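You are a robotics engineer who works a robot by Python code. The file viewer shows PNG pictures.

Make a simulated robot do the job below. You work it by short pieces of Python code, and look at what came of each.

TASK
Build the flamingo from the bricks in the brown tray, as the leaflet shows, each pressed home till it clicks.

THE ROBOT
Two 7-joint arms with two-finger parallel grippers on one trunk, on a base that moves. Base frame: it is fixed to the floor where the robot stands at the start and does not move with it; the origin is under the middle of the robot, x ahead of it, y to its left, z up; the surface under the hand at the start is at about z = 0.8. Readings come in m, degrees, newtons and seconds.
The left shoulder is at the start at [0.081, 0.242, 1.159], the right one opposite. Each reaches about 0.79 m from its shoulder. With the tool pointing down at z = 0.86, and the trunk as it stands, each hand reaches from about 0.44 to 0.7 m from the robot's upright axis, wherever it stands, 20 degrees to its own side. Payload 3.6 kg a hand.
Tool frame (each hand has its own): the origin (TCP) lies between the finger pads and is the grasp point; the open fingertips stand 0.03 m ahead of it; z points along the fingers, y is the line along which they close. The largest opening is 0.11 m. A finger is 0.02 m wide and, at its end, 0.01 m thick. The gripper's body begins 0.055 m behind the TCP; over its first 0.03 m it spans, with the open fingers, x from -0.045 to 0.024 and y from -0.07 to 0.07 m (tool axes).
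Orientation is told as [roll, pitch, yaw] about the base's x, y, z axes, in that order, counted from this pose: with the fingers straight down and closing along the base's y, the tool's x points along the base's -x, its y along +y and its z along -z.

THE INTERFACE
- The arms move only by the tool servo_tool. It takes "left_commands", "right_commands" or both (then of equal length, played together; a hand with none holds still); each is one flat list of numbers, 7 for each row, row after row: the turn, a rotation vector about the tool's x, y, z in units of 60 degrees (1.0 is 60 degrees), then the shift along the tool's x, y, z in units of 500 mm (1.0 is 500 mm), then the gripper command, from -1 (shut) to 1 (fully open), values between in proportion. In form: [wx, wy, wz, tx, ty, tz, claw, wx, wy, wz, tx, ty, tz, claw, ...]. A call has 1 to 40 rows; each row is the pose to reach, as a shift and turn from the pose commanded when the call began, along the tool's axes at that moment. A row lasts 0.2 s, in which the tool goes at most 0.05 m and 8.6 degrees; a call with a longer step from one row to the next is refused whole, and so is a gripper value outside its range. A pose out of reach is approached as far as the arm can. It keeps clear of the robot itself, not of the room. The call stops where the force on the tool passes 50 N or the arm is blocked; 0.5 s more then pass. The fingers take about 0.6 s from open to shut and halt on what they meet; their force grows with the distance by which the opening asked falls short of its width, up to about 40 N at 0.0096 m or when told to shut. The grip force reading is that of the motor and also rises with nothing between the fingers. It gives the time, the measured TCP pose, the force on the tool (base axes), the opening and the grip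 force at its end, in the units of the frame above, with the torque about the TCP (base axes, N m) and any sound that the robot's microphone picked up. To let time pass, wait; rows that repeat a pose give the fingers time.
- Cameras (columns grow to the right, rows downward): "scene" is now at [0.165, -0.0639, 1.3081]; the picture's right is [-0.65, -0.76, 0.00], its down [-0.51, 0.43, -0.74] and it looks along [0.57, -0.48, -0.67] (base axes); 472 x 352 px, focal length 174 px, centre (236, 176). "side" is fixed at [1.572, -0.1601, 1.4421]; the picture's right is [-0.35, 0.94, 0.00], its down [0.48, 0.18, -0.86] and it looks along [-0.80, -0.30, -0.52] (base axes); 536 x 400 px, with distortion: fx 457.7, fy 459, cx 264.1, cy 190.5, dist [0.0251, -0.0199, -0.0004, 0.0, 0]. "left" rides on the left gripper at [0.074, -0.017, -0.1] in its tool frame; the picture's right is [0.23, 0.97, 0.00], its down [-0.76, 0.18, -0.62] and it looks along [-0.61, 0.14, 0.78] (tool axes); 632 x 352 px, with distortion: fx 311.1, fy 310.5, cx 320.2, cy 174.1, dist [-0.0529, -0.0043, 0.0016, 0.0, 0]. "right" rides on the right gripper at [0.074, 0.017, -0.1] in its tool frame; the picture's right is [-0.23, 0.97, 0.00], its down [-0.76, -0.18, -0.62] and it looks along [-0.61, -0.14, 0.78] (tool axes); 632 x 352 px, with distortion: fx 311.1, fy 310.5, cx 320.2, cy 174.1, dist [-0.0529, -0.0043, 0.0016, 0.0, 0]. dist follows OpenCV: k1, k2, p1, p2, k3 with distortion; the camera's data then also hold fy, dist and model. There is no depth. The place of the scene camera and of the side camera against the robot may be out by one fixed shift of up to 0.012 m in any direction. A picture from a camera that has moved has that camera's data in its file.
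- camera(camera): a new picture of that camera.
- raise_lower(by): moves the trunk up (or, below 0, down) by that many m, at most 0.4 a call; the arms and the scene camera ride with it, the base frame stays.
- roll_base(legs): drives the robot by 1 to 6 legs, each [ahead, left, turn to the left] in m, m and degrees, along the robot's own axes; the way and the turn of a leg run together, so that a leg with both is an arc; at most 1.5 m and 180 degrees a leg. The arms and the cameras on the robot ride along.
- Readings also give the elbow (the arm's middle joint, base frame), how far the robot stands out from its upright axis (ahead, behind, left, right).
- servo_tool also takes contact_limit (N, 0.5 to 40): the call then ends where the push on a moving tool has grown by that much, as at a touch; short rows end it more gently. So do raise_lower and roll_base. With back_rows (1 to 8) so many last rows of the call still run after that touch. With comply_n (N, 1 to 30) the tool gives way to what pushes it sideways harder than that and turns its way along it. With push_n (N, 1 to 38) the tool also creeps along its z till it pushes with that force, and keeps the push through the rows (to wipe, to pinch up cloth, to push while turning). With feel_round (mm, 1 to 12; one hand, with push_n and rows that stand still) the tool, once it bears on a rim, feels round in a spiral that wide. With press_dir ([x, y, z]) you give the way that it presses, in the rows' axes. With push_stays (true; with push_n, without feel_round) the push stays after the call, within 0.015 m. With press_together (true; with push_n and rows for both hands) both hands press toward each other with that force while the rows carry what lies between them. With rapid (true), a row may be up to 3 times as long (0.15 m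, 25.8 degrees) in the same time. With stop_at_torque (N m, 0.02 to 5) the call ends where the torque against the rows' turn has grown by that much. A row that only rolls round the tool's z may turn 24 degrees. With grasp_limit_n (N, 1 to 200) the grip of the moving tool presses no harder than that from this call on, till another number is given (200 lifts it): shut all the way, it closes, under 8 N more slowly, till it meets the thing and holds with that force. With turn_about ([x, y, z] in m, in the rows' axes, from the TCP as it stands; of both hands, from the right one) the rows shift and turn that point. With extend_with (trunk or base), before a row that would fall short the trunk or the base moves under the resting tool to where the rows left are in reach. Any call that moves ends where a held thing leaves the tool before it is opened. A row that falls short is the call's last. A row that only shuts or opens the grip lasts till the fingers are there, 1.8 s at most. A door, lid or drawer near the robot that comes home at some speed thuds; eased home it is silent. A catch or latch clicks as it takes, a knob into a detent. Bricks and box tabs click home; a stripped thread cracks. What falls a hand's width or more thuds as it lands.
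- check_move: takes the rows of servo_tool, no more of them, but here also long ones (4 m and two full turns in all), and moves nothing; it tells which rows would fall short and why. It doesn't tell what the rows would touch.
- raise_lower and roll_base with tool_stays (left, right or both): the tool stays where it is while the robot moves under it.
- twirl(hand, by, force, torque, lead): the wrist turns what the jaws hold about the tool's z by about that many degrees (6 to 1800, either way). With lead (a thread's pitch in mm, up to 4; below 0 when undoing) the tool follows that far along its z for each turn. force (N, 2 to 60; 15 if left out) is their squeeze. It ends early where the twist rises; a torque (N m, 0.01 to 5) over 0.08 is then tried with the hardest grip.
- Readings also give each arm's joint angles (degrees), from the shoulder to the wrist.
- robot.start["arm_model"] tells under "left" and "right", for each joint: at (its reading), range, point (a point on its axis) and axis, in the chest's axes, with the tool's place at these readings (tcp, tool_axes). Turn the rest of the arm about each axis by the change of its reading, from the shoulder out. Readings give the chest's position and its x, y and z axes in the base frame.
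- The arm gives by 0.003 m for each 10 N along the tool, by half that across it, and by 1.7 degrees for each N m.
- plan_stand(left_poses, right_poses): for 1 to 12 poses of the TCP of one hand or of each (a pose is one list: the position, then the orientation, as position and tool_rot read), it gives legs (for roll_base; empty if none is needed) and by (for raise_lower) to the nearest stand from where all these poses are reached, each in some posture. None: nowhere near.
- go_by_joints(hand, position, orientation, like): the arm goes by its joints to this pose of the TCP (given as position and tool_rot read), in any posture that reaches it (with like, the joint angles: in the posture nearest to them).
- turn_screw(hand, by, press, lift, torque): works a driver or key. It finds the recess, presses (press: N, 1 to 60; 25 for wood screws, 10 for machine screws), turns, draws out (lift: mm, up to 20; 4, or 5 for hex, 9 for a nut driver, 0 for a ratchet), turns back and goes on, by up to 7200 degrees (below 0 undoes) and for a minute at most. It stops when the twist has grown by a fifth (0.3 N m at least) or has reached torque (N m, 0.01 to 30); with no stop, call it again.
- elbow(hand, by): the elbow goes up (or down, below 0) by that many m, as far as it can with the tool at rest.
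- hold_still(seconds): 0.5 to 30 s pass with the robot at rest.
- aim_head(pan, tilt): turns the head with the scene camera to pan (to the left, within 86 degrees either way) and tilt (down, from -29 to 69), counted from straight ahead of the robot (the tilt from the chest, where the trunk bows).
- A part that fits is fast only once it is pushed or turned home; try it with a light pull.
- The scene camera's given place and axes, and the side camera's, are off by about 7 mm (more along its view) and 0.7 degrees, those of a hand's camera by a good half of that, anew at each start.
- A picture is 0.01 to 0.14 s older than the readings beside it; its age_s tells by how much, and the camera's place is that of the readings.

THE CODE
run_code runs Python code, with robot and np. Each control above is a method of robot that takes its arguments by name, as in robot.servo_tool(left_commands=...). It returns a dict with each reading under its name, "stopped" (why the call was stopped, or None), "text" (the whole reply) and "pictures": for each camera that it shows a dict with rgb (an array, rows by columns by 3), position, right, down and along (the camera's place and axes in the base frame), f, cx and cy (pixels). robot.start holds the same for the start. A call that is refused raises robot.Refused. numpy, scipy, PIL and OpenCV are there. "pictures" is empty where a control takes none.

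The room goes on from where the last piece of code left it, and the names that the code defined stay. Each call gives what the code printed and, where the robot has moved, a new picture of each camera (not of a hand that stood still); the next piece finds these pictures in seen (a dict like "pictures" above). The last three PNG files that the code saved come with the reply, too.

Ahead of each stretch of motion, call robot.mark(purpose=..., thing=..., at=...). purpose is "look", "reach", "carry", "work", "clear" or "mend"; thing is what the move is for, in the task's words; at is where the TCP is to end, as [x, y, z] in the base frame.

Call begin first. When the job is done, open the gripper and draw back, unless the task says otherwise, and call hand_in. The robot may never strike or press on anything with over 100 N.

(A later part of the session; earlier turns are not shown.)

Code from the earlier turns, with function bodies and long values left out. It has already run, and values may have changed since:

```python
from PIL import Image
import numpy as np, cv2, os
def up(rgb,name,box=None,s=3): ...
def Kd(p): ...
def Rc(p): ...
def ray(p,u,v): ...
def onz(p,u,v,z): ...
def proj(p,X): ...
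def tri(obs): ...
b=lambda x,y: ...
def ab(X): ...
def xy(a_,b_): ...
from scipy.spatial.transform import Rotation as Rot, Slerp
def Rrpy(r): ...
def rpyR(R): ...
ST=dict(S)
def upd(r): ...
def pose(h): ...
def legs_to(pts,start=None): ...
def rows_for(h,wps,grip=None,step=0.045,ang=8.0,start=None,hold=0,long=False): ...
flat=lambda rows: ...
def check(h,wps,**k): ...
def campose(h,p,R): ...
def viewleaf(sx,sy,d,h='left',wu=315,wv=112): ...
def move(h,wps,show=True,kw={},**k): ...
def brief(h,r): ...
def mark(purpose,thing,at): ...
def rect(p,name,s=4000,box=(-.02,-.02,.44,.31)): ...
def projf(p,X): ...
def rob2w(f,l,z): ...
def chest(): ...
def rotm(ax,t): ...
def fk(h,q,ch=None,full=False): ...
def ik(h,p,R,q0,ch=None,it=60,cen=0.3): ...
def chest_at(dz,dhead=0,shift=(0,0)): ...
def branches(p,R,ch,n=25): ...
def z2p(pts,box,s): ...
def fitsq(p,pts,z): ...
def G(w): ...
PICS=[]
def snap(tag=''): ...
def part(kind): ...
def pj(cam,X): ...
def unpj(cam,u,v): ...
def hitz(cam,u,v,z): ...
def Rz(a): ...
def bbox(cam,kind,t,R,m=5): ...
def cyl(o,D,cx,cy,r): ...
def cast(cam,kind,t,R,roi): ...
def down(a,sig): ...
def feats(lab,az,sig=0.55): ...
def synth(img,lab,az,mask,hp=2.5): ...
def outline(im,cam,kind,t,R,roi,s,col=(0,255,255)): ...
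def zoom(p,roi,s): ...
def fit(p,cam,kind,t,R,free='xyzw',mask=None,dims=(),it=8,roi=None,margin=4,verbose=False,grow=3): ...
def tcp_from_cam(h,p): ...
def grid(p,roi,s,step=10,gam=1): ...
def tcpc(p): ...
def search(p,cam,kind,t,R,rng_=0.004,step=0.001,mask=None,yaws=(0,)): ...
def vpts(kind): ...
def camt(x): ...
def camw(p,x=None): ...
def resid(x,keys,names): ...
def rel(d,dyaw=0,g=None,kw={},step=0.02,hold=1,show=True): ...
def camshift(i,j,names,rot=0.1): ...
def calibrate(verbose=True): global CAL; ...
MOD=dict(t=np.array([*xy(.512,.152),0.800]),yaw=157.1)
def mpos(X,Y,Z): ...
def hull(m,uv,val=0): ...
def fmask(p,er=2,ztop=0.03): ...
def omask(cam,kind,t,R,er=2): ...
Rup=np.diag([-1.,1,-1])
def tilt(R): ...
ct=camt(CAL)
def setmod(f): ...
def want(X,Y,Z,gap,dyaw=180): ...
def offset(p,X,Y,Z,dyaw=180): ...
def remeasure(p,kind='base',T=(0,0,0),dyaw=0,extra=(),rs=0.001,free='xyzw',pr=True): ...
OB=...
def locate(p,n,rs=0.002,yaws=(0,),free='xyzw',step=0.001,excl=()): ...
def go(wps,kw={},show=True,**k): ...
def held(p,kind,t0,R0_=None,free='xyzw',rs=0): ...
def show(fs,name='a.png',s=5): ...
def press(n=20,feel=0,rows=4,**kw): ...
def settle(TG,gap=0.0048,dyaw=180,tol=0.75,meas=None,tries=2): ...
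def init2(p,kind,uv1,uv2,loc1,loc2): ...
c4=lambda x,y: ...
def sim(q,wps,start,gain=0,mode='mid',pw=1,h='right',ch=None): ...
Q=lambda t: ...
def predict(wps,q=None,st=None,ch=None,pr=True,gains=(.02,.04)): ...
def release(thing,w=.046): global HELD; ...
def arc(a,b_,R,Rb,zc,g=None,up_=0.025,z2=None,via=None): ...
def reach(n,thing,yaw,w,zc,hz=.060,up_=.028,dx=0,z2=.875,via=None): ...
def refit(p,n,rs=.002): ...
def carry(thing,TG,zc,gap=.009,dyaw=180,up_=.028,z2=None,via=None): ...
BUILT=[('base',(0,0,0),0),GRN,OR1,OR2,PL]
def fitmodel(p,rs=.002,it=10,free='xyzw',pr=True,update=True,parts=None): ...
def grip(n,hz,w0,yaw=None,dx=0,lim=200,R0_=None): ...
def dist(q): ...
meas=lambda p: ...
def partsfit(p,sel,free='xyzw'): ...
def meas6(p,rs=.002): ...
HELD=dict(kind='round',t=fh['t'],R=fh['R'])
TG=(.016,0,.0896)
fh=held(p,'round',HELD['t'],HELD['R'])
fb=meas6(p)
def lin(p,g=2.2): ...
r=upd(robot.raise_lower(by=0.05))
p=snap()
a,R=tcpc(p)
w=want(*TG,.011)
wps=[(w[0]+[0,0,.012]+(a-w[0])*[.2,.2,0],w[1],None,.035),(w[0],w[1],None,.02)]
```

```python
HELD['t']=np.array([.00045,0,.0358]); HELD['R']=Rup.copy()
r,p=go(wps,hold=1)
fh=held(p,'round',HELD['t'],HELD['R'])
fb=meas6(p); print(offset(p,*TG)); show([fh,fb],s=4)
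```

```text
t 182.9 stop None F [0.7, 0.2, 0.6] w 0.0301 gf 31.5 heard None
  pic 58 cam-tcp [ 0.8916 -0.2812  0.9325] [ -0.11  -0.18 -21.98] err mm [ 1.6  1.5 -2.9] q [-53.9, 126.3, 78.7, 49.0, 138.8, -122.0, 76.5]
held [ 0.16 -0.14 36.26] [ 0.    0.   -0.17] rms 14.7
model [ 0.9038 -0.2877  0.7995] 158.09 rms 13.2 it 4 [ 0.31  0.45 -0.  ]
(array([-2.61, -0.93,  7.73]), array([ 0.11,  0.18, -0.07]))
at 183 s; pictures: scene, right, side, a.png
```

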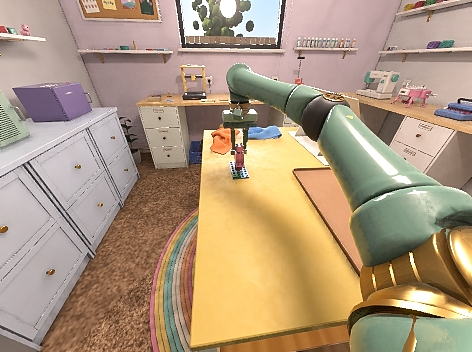

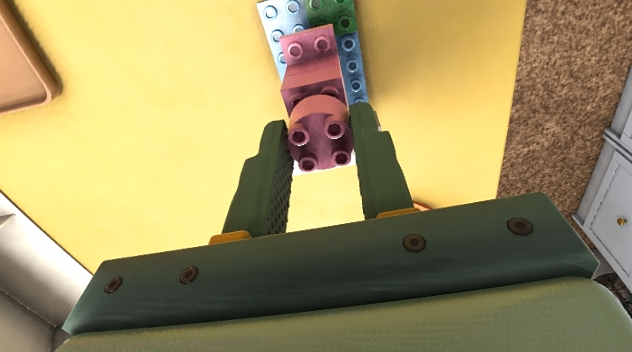

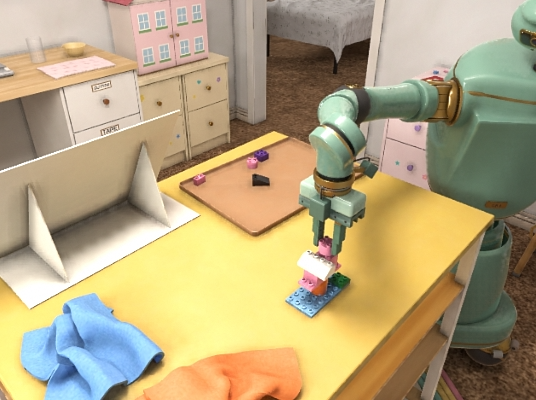

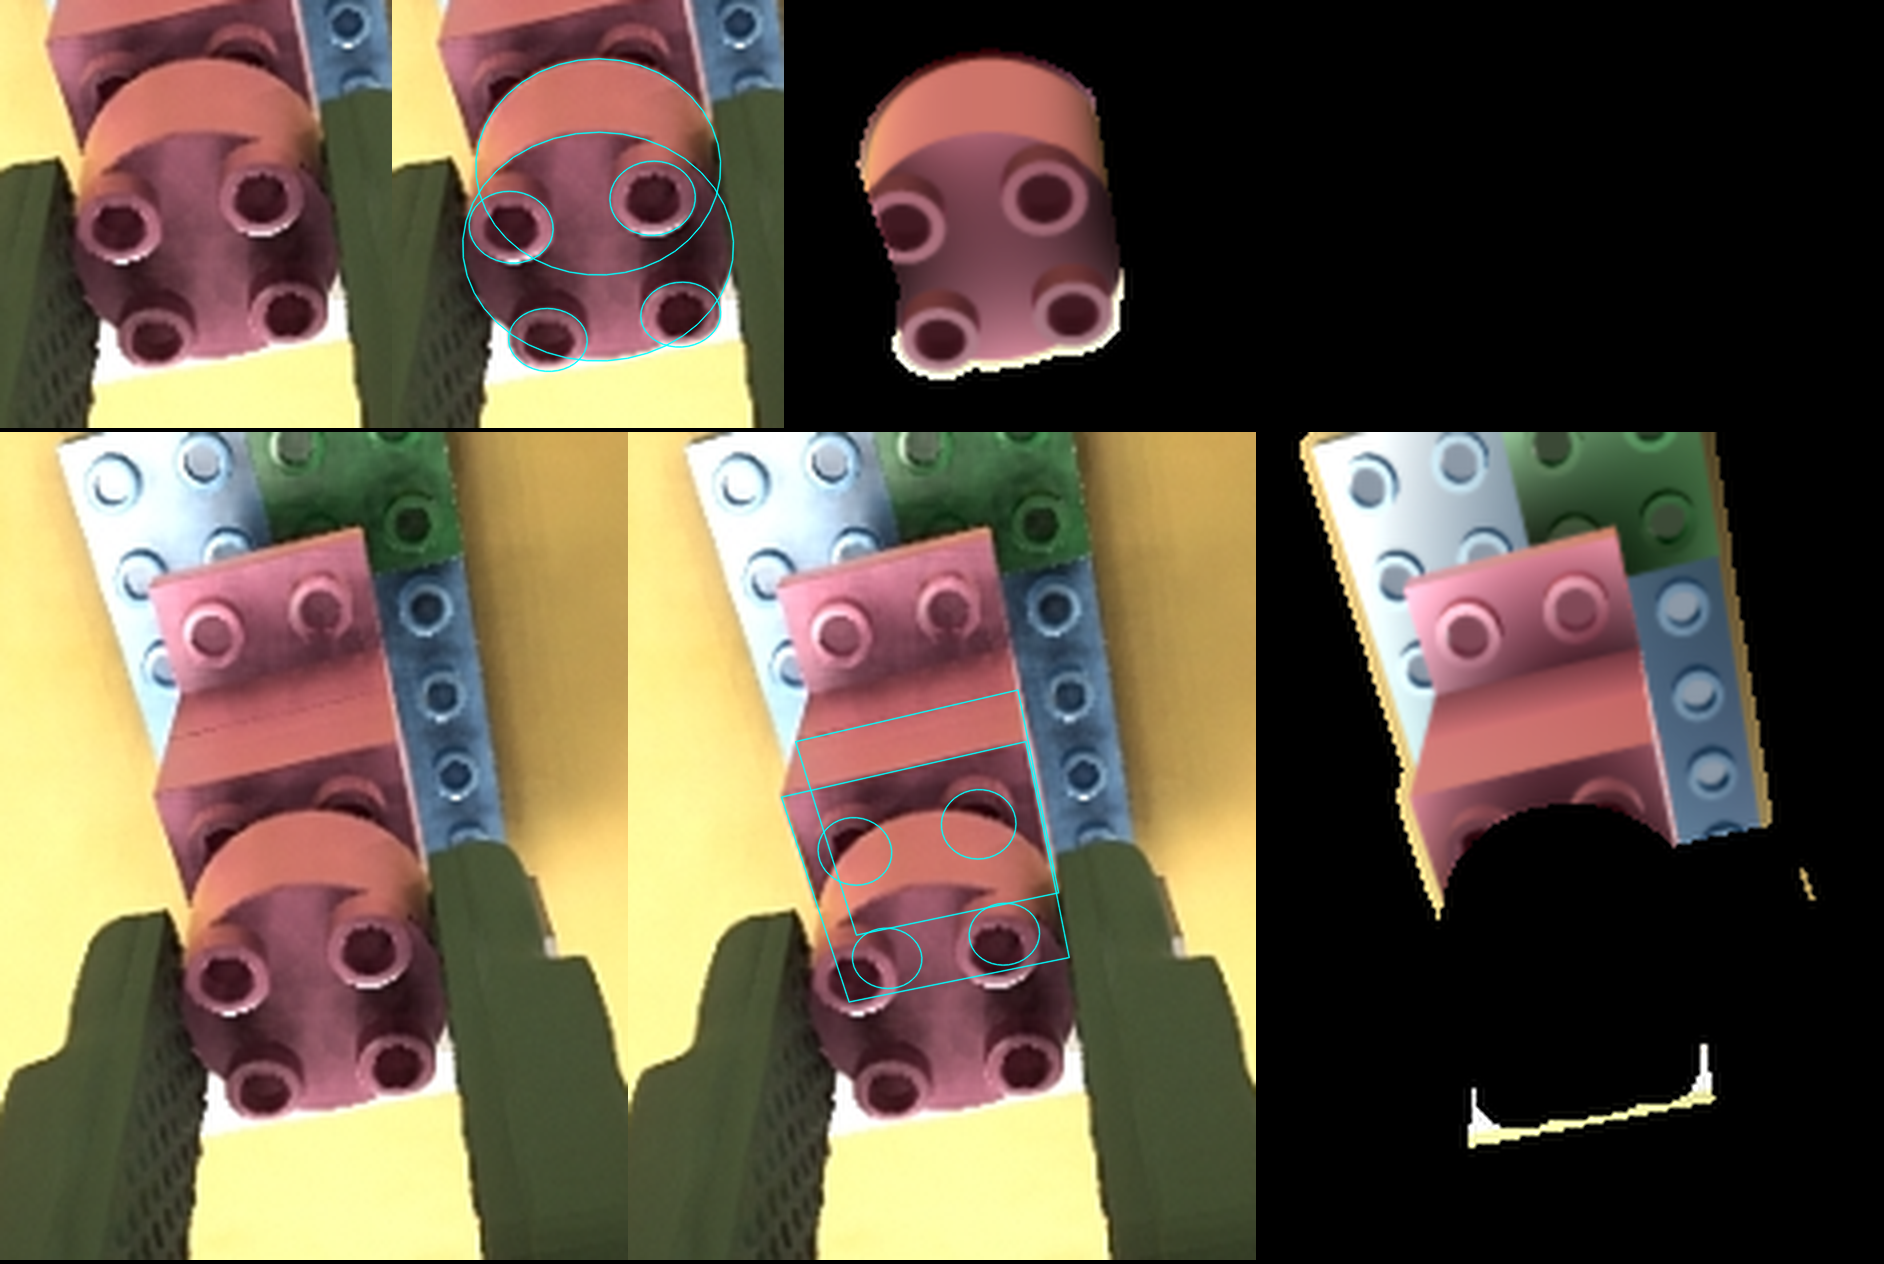

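```python
HELD['t']=np.array([.0003,-.0001,.036])
ok,fb=settle(TG,gap=.0052,meas=lambda p: meas6(p,.002),tries=2); print(ok)
if ok:
    mark('work','pink round brick',want(*TG,0)[0])
    r,p=press(19,rows=5); up(p['rgb'],'a.png',(220,0,420,220),5)
```

```text
t 183.8 stop None F [0.1, -0.1, -0.5] w 0.0301 gf 31.3 heard None
  pic 59 cam-tcp [ 0.8893 -0.2818  0.9311] [ -0.09   0.29 -21.94] err mm [ 0.5 -0.8  1. ] q [-53.8, 125.7, 78.4, 50.2, 139.2, -122.0, 77.0]
model [ 0.9042 -0.2885  0.7995] 158.09 rms 11.4 it 1 [ 0.28  0.37 -0.  ]
offset [ 0.32 -0.04  6.12] [ 0.09 -0.29 -0.03]
True
t 184.9 stop None F [0.1, -3.7, 17.3] T [-0.17, -0.15, -0.03] w 0.0301 HEARD click went None
  pic 60 cam-tcp [ 0.8879 -0.28    0.9251] [ -0.2   -0.42 -22.11]
at 185 s; pictures: scene, right, side, a.png
```

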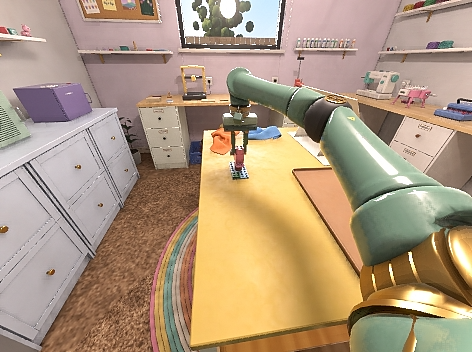

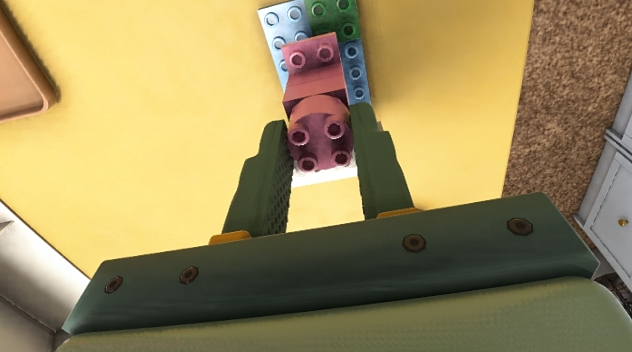

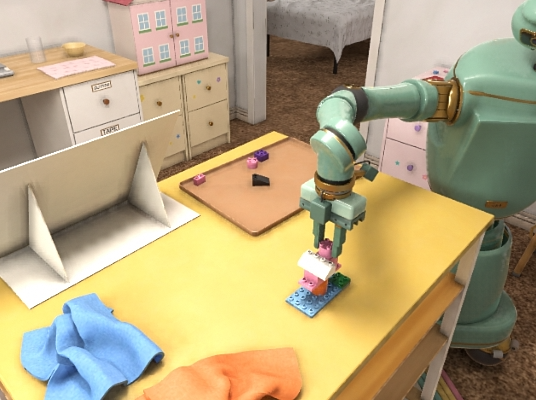

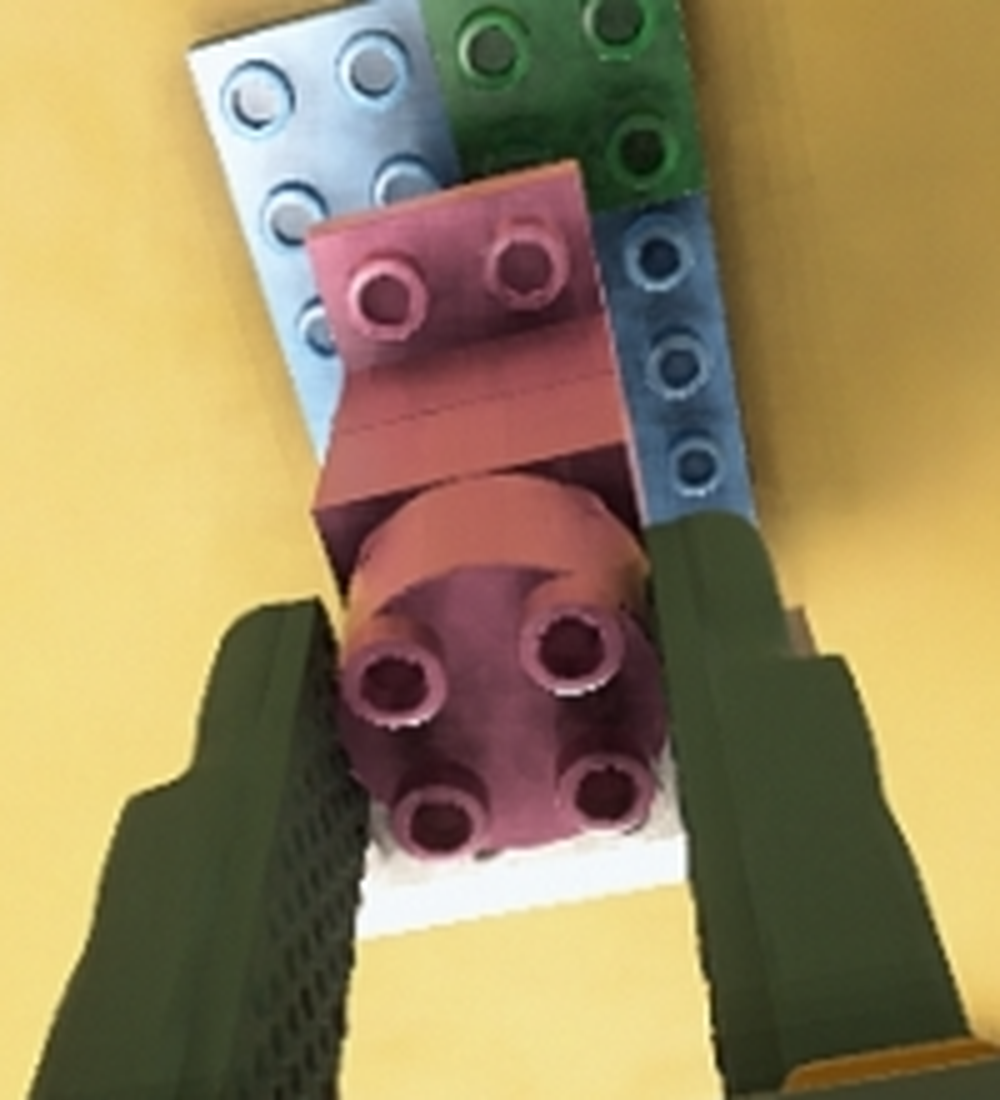

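```python
fb=meas6(p,.001); print(offset(p,*TG))
r,p=release('pink round brick')
RD1=('round',(.016,0,.0896),0); BUILT.append(RD1); TG=(.016,0,.1088)
fb=meas6(p,.001)
q=PICS[33]; Image.fromarray(grid(q,(260,165,400,245),10)).save('a.png')
q=PICS[19]; Image.fromarray(grid(q,(135,185,215,255),10)).save('b.png')
```

```text
model [ 0.9038 -0.287   0.7997] 158.11 rms 11.1 it 3 [ 0.36  0.74 -0.  ]
(array([ 0.27,  0.18, -0.02]), array([ 0.2 ,  0.42, -0.22]))
t 185.9 stop None F [0.5, -0.7, 0.2] w 0.0463 gf 0.0 heard None
  pic 61 cam-tcp [ 0.8899 -0.2807  0.9237] [ -0.12  -0.05 -22.09] err mm [ 2.  -0.7 -0.4] q [-54.2, 125.2, 77.7, 51.4, 138.4, -120.1, 76.6]
model [ 0.9049 -0.2878  0.7992] 158.07 rms 11.6 it 5 [ 0.11  0.67 -0.  ]
at 186 s; pictures: scene, right, side, a.png, b.png
```

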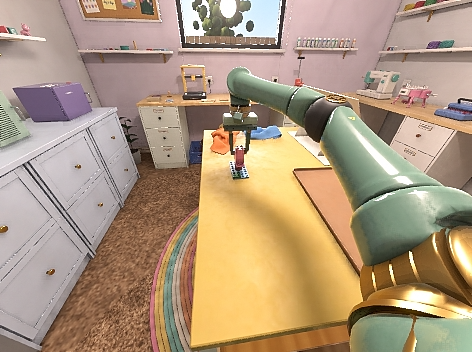

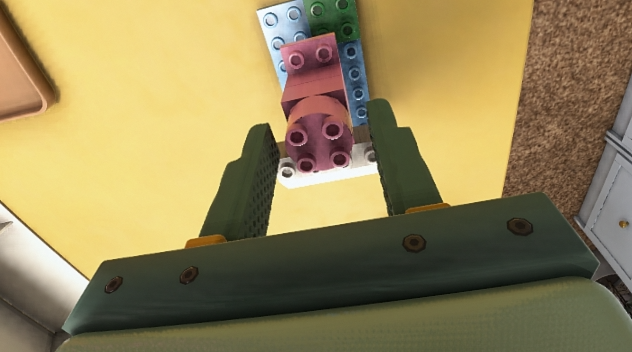

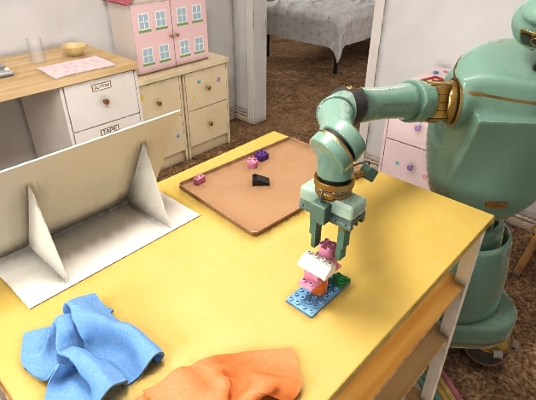

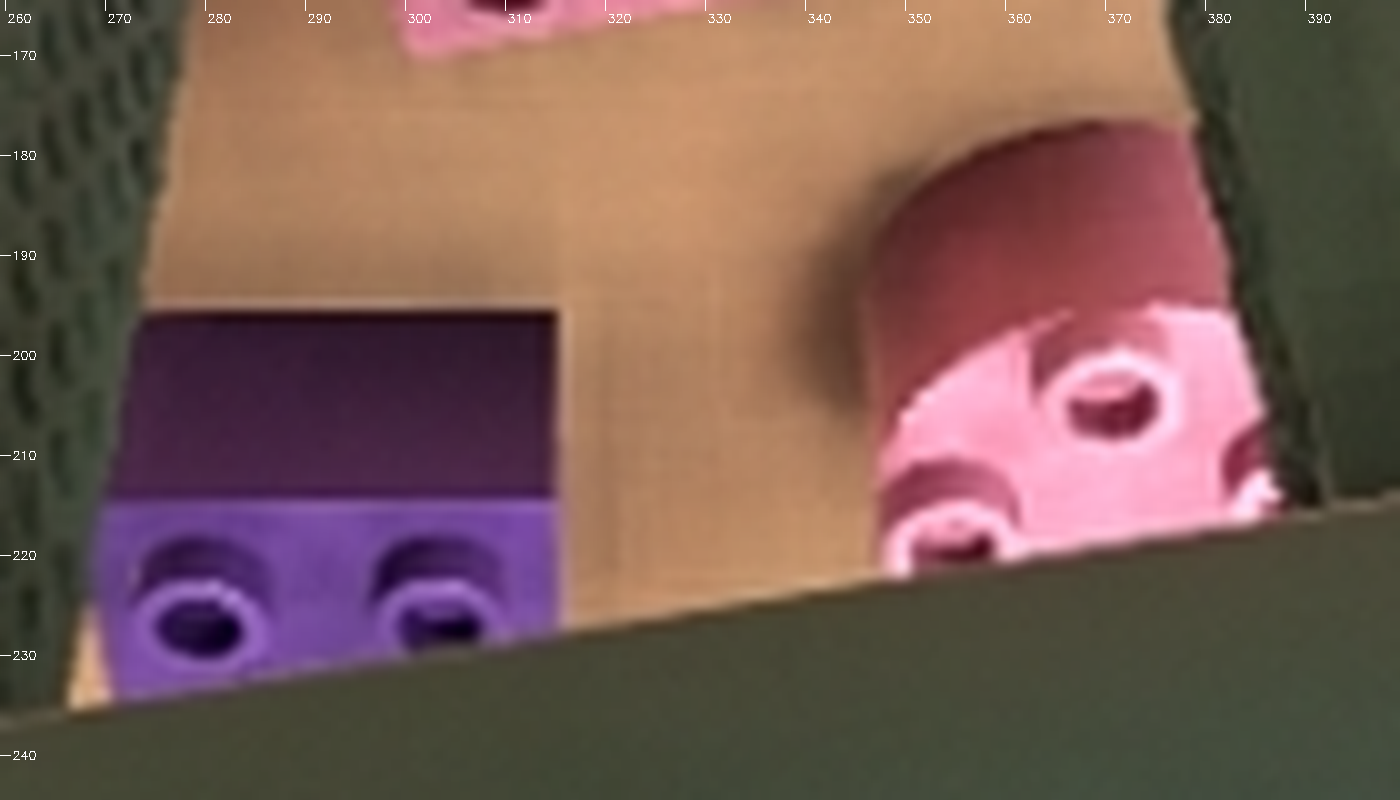

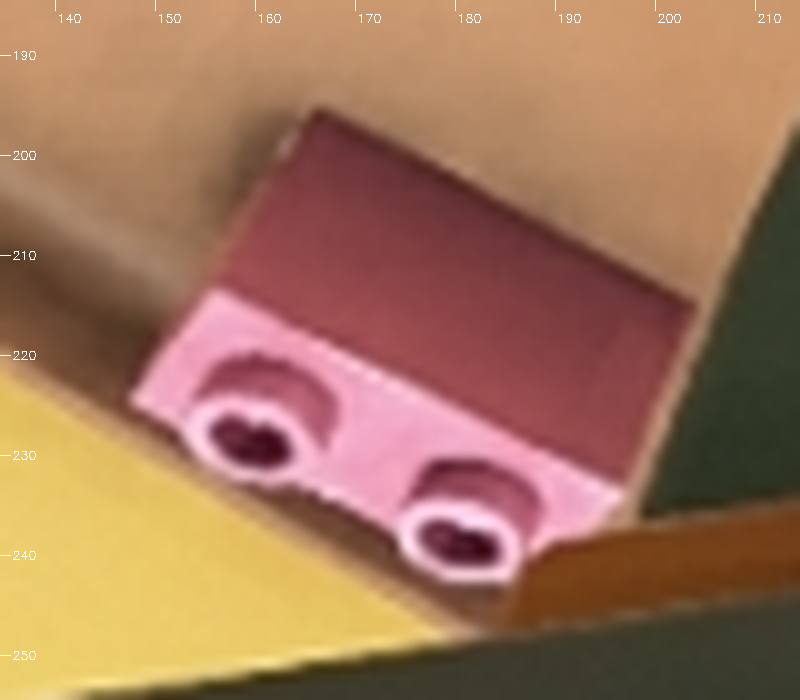

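```python
q=PICS[33]; OB['rdB']=init2(q,'round',(370.7,204.3),(354.7,219.3),(-.5,.5),(.5,.5)); OB['purple']=init2(q,'b22',(279.4,227),(303.5,226.8),(-.5,-.5),(-.5,.5))
print(OB['rdB'],OB['purple'])
OB['b12']=init2(PICS[19],'b12',(159.5,228.4),(180.4,238.7),(0,-.5),(0,.5)); f3=locate(PICS[19],'b12',rs=.001); f4=locate(PICS[1],'b12',rs=.003); show([f3,f4],s=5); print(ab(OB['b12']['t']))
SV=(MOD['t'].copy(),MOD['yaw']); BB=list(BUILT)
for i,n,t0,y0 in((39,6,(.9038,-.2886,.7986),157.64),(46,7,(.9036,-.288,.7993),157.8),(53,8,(.9042,-.2882,.7988),158.1),(61,9,(.904,-.2878,.7992),158.07)):
    BUILT[:]=BB[:n]; MOD['t']=np.array(t0); MOD['yaw']=y0; print('pic',i)
    f=fitmodel(PICS[i],rs=.001,free='xyzabw',update=False,it=8)
BUILT[:]=BB; MOD['t'],MOD['yaw']=SV
```

```text
{'kind': 'round', 't': array([ 0.4644, -0.5851,  0.803 ]), 'yaw': np.float64(-149.6262308205221)} {'kind': 'b22', 't': array([ 0.4173, -0.5917,  0.803 ]), 'yaw': np.float64(-115.06049727834481)}
b12 [ 0.6139 -0.7005  0.803 ] -107.68 rms 9.4 | free z [ 0.614  -0.7003  0.8031] -107.73 in tool [ -62.6 -123.5   61.7]
b12 [ 0.6147 -0.697   0.803 ] -107.74 rms 9.6 | free z [ 0.6147 -0.6972  0.8029] -107.74 in tool [  -0.3 -238.8   98.8]
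[0.402 0.639]
pic 39
model [ 0.9037 -0.2886  0.7986] 157.59 rms 11.5 it 1 [ 0.06 -0.11  0.  ]
pic 46
model [ 0.9035 -0.2875  0.7991] 157.82 rms 8.2 it 1 [ 0.1   0.25 -0.  ]
pic 53
model [ 0.9042 -0.2885  0.7994] 157.89 rms 10.9 it 5 [ 0.31  0.37 -0.  ]
pic 61
model [ 0.9049 -0.2879  0.7991] 158.06 rms 11.6 it 3 [ 0.12  0.67 -0.  ]
at 186 s; pictures: a.png
```

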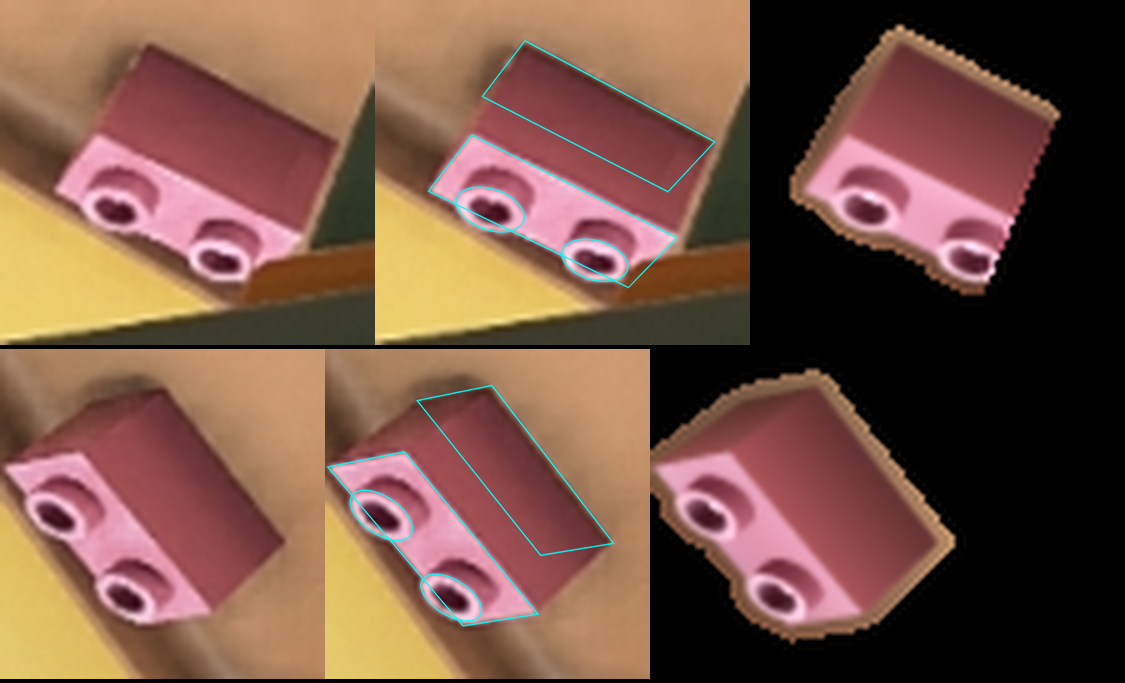

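```python
q=PICS[33]; c_=hitz(camw(q),371.8,217.7,.826); OB['rdB']['t']=np.r_[c_[:2],.803]; OB['rdB']['yaw']=-59.6
f=locate(q,'rdB',rs=.002); show([f],s=5)
o=OB['rdB']; print(ab(o['t']),ab(OB['purple']['t']))
for y in(o['yaw'],o['yaw']+90):
    print(y,{n:(Rz(y).T@(OB[n]['t']-o['t'])*1000).round() for n in('purple','black')})
```

```text
rdB [ 0.4723 -0.5993  0.803 ] -60.04 rms 9.1 | free z [ 0.4725 -0.5983  0.8041] -60.06 in tool [-73.5  17.1  57.4]
[0.233 0.603] [0.18  0.617]
-60.042033708126866 {'purple': array([-34., -44.,   0.]), 'black': array([-9., 99.,  0.])}
29.957966291873134 {'purple': array([-44.,  34.,   0.]), 'black': array([99.,  9.,  0.])}
at 186 s; pictures: a.png
```

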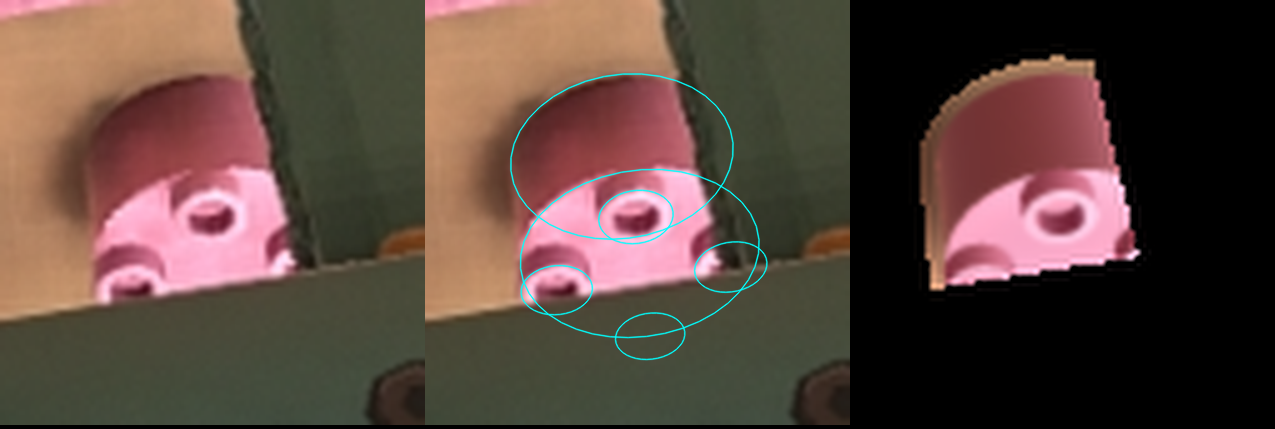

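```python
r,p=reach('rdB','second pink round brick',OB['rdB']['yaw'],.046,.958,hz=.062,z2=.885,up_=.028)
f=locate(p,'rdB',rs=.003,step=.001); f2=locate(p,'purple',rs=.003); show([f,f2],s=4)
```

```text
every row is in reach
t 190.2 stop None F [-0.5, 0.2, 0.6] w 0.0463 gf 0.0 heard None
  pic 62 cam-tcp [ 0.4722 -0.5999  0.8655] [ -0.36   0.44 -59.75] err mm [-0.1 -0.6  0.5] q [-49.3, 47.5, 95.9, 89.2, 134.5, -147.3, 90.0]
elbow 0.9474 [-0.015  0.546]
rdB [ 0.4728 -0.5997  0.803 ] -59.78 rms 8.0 | free z [ 0.4727 -0.5995  0.8033] -59.79 in tool [-0.4  1.1 62.3]
purple [ 0.4176 -0.5925  0.803 ] -115.16 rms 4.9 | free z [ 0.4178 -0.5921  0.804 ] -115.14 in tool [ 33.7 -42.6  62.1]
at 190 s; pictures: scene, right, side, a.png
```

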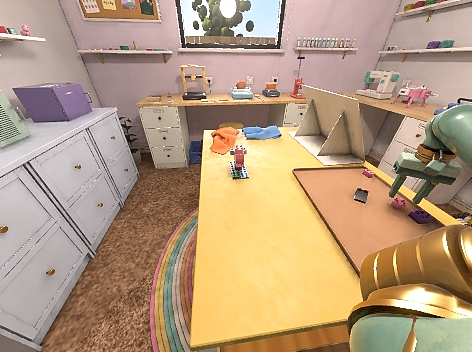

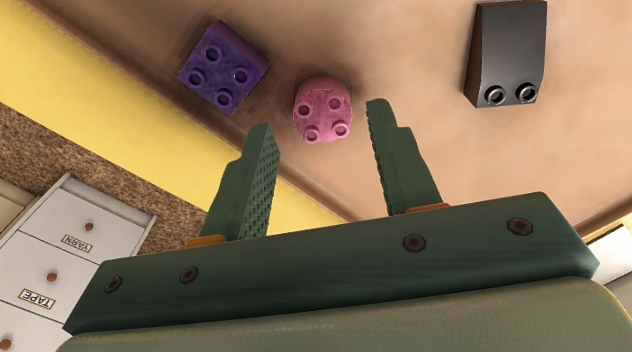

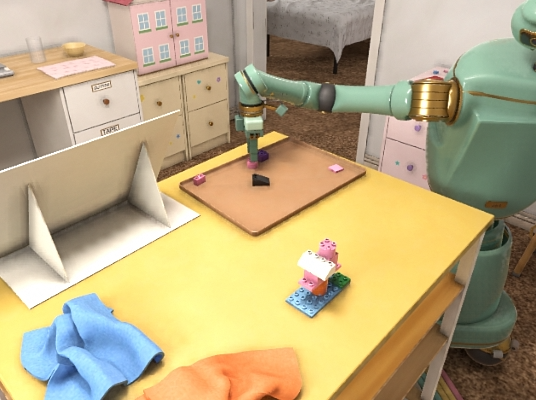

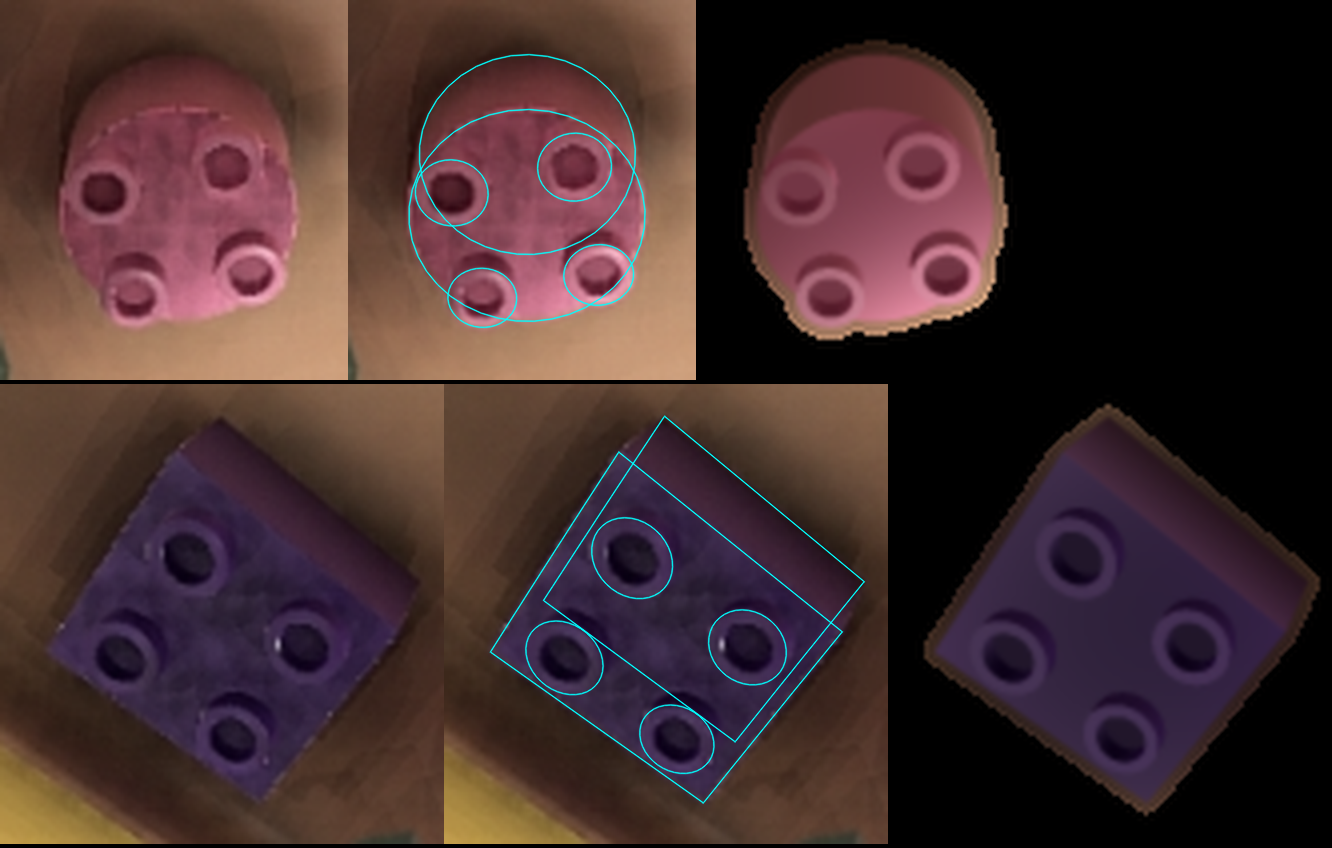

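```python
fh=grip('rdB',.036,.040,lim=35); assert 0.028<ST['right_grip_width']<0.033
HELD=dict(kind='round',t=fh['t'],R=fh['R']); TG=(.016,0,.1088); MOD['t']=np.array([.9034,-.2876,.7997]); MOD['yaw']=158.07
a,R=tcpc(PICS[-1]); w=want(*TG,.011)
for via in(None,[*xy(.40,.36),.905]):
    wps=arc(a,w[0],R,w[1],.878,up_=.028,z2=w[0][2]+.010,via=via); print(check('right',wps)); predict(wps)
```

```text
t 192.9 stop None F [-0.4, 0.2, -0.4] w 0.0302 gf 31.4 heard None
  pic 63 cam-tcp [ 0.4736 -0.5996  0.8391] [  0.11  -0.22 -59.89] err mm [0.8 0.1 0.1] q [-43.6, 45.7, 91.9, 90.1, 128.6, -145.2, 87.3]
held [ 0.17  0.03 35.45] [ 0.    0.   -0.72] rms 7.9
every row is in reach
  elbow low 0.947 [-0.032  0.541] end 1.085 [0.249 0.285] q [ -53.  127.   81.   48.  140. -127.   79.] margin [ 6. 20. 50. 46. 20. 20. 67.] err 0.0
  elbow low 0.949 [-0.033  0.542] end 1.1 [0.246 0.285] q [ -47.  128.   68.   48.  145. -121.   75.] margin [ 5. 19. 50. 46. 19. 21. 67.] err 0.0
every row is in reach
  elbow low 0.947 [-0.032  0.541] end 1.092 [0.247 0.285] q [ -50.  127.   74.   48.  142. -124.   78.] margin [ 9. 20. 51. 46. 21. 20. 73.] err 0.0
  elbow low 0.949 [-0.033  0.542] end 1.105 [0.244 0.284] q [ -45.  129.   64.   48.  147. -119.   74.] margin [ 7. 18. 51. 46. 17. 21. 72.] err 0.0
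at 193 s; pictures: scene, right, side
```

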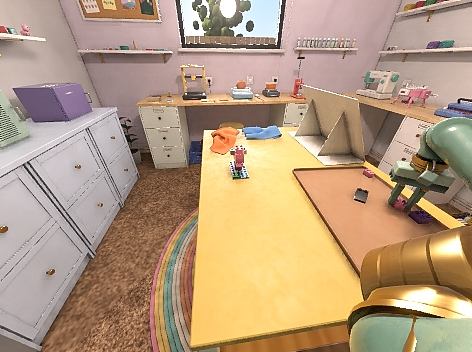

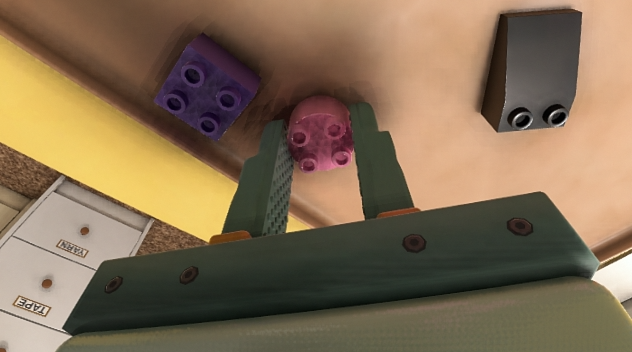

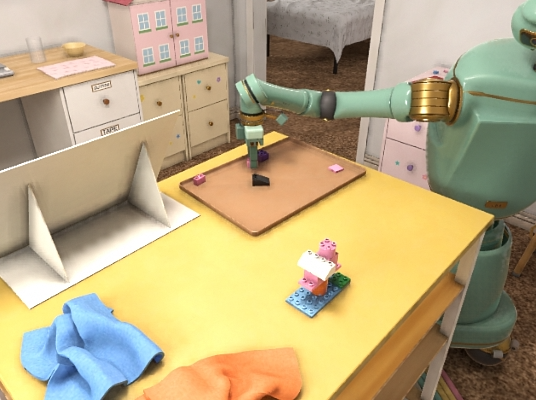

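```python
r,p=carry('second pink round brick',TG,.878,gap=.011)
assert np.linalg.norm(tcpc(p)[0]-w[0])<.008
fh=held(p,'round',HELD['t'],HELD['R'])
HELD['t']=(HELD['t']+fh['t'])/2; HELD['R']=Rot.from_matrix([HELD['R'],fh['R']]).mean().as_matrix()
fb=meas6(p); print(offset(p,*TG)); show([fh,fb],s=4)
```

```text
every row is in reach
t 198.0 stop None F [-0.8, -0.3, 0.2] w 0.0302 gf 31.6 heard None
  pic 64 cam-tcp [ 0.8902 -0.2838  0.9565] [  0.25   0.17 -22.84] err mm [ 1.5 -2.1  1.6] q [-54.0, 127.0, 84.2, 46.8, 139.8, -129.0, 80.4]
held [-0.11 -0.09 35.85] [ 0.    0.   -0.45] rms 12.1
model [ 0.9054 -0.2876  0.7987] 158.25 rms 11.4 it 5 [ 0.14  0.62 -0.  ]
(array([-1.48,  2.22, 13.58]), array([-0.26, -0.17, -0.5 ]))
at 198 s; pictures: scene, right, side, a.png
```

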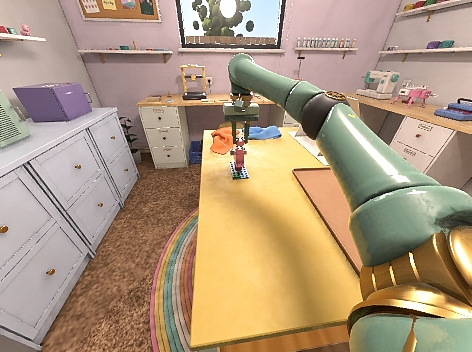

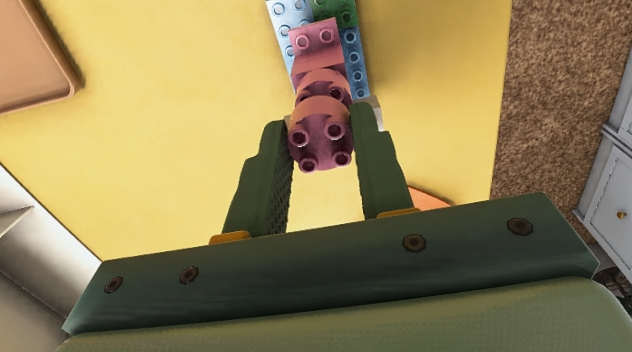

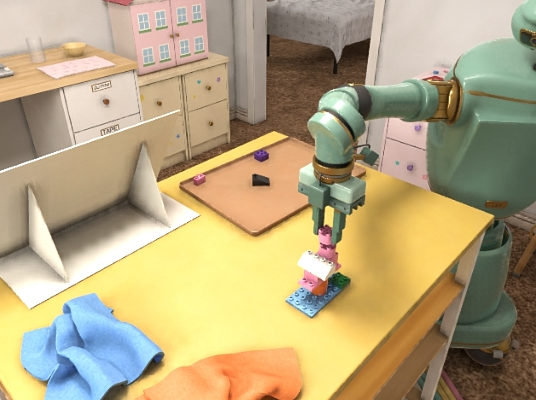

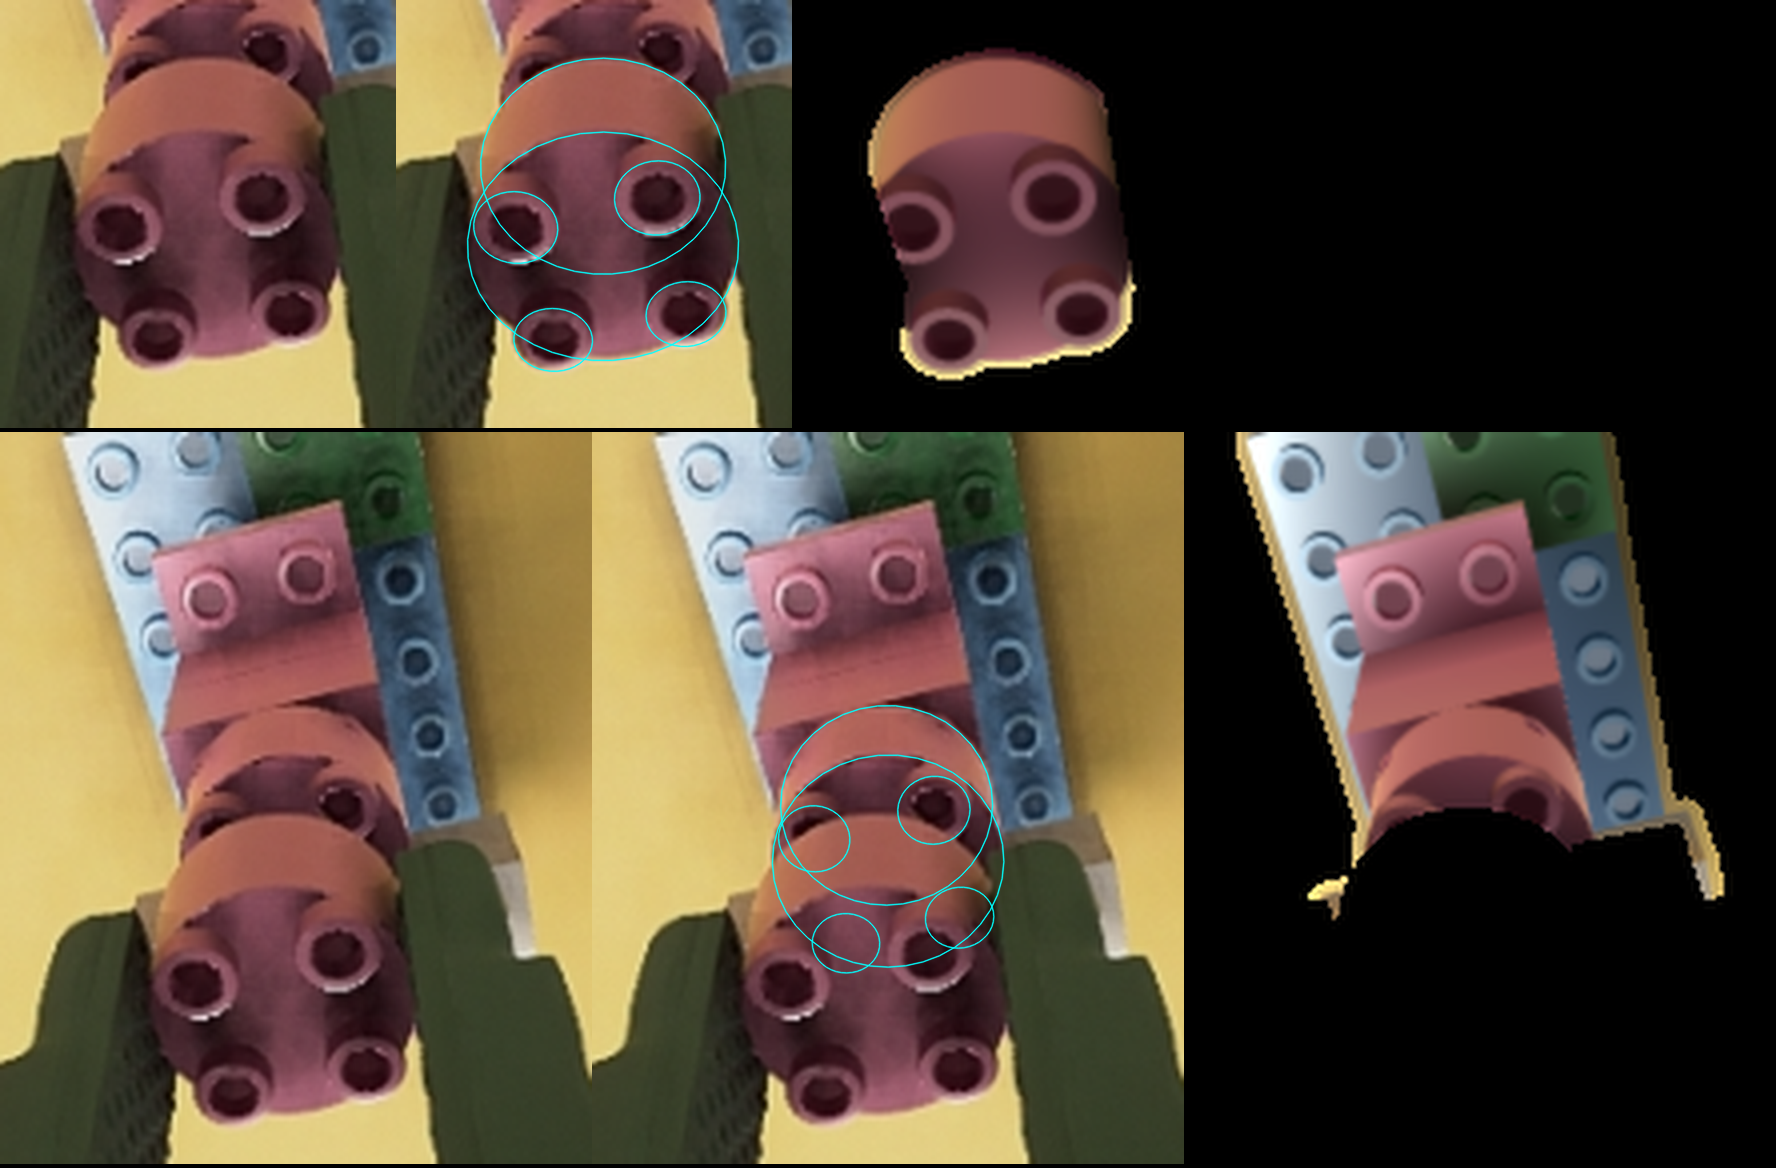

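```python
ok,fb=settle(TG,gap=.0052,meas=lambda p: meas6(p,.002),tries=2); print(ok)
PD=[-0.06,-0.06,1.0]
if ok:
    mark('work','second pink round brick',want(*TG,0)[0])
    r,p=press(19,rows=5,press_dir=PD); up(p['rgb'],'a.png',(220,0,420,220),5)
```

```text
t 198.7 stop None F [0.0, 0.9, 0.5] w 0.0302 gf 31.5 heard None
  pic 65 cam-tcp [ 0.8872 -0.28    0.9479] [  0.02  -0.14 -22.27] err mm [-2.4  0.9 -0.2] q [-54.6, 125.8, 83.9, 49.9, 138.7, -127.1, 80.6]
model [ 0.9039 -0.2879  0.7981] 158.24 rms 12.7 it 4 [ 0.18  0.57 -0.  ]
offset [ 1.27 -0.71  5.5 ] [-0.01  0.14  0.07]
t 199.3 stop None F [-0.8, -0.4, 1.2] w 0.0302 gf 31.3 heard None
  pic 66 cam-tcp [ 0.8879 -0.2804  0.9483] [ -0.02  -0.08 -22.25] err mm [-0.3  0.8  1.3] q [-54.7, 126.1, 83.9, 49.3, 138.6, -126.9, 80.1]
model [ 0.9033 -0.2883  0.7988] 158.21 rms 12.0 it 10 [ 0.27  0.53 -0.  ]
offset [ 0.27 -1.02  5.16] [0.02 0.08 0.12]
False
at 199 s; pictures: scene, right, side
```

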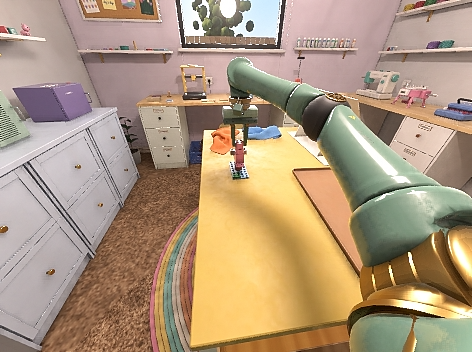

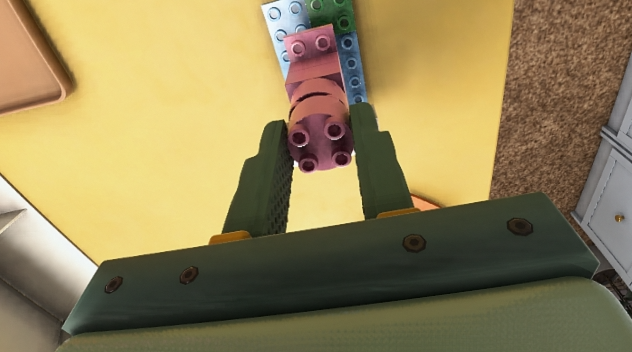

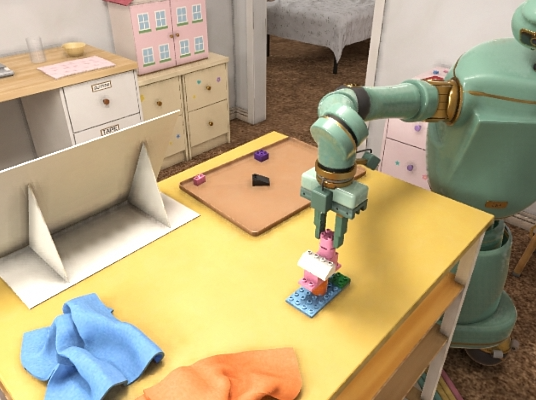

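```python
r,p=rel(Rz(MOD['yaw'])@[-.0002,.0010,-.0004])
fb=meas6(p,.001); d,rv=offset(p,*TG); print(d,rv)
if np.hypot(*d[:2])<.8:
    mark('work','second pink round brick',want(*TG,0)[0])
    r,p=press(19,rows=5,press_dir=PD); up(p['rgb'],'a.png',(220,0,420,220),5)
```

```text
t 199.7 stop None F [-0.4, 0.5, 0.9] w 0.0302 gf 31.8 heard None
  pic 67 cam-tcp [ 0.8895 -0.282   0.947 ] [  0.12  -0.15 -22.34] err mm [ 1.8 -0.5 -0.9] q [-54.7, 126.0, 83.9, 49.1, 138.6, -126.9, 79.9]
model [ 0.9054 -0.2887  0.7982] 158.34 rms 10.9 it 10 [ 0.22  0.44 -0.  ]
[ 0.36 -0.06  4.43] [-0.11  0.15 -0.1 ]
t 200.9 stop None F [-1.6, -0.6, 18.7] T [-0.09, -0.09, -0.03] w 0.0302 HEARD pop, click, click went None
  pic 68 cam-tcp [ 0.8874 -0.2823  0.943 ] [  0.17  -0.58 -22.2 ]
at 201 s; pictures: scene, right, side, a.png
```

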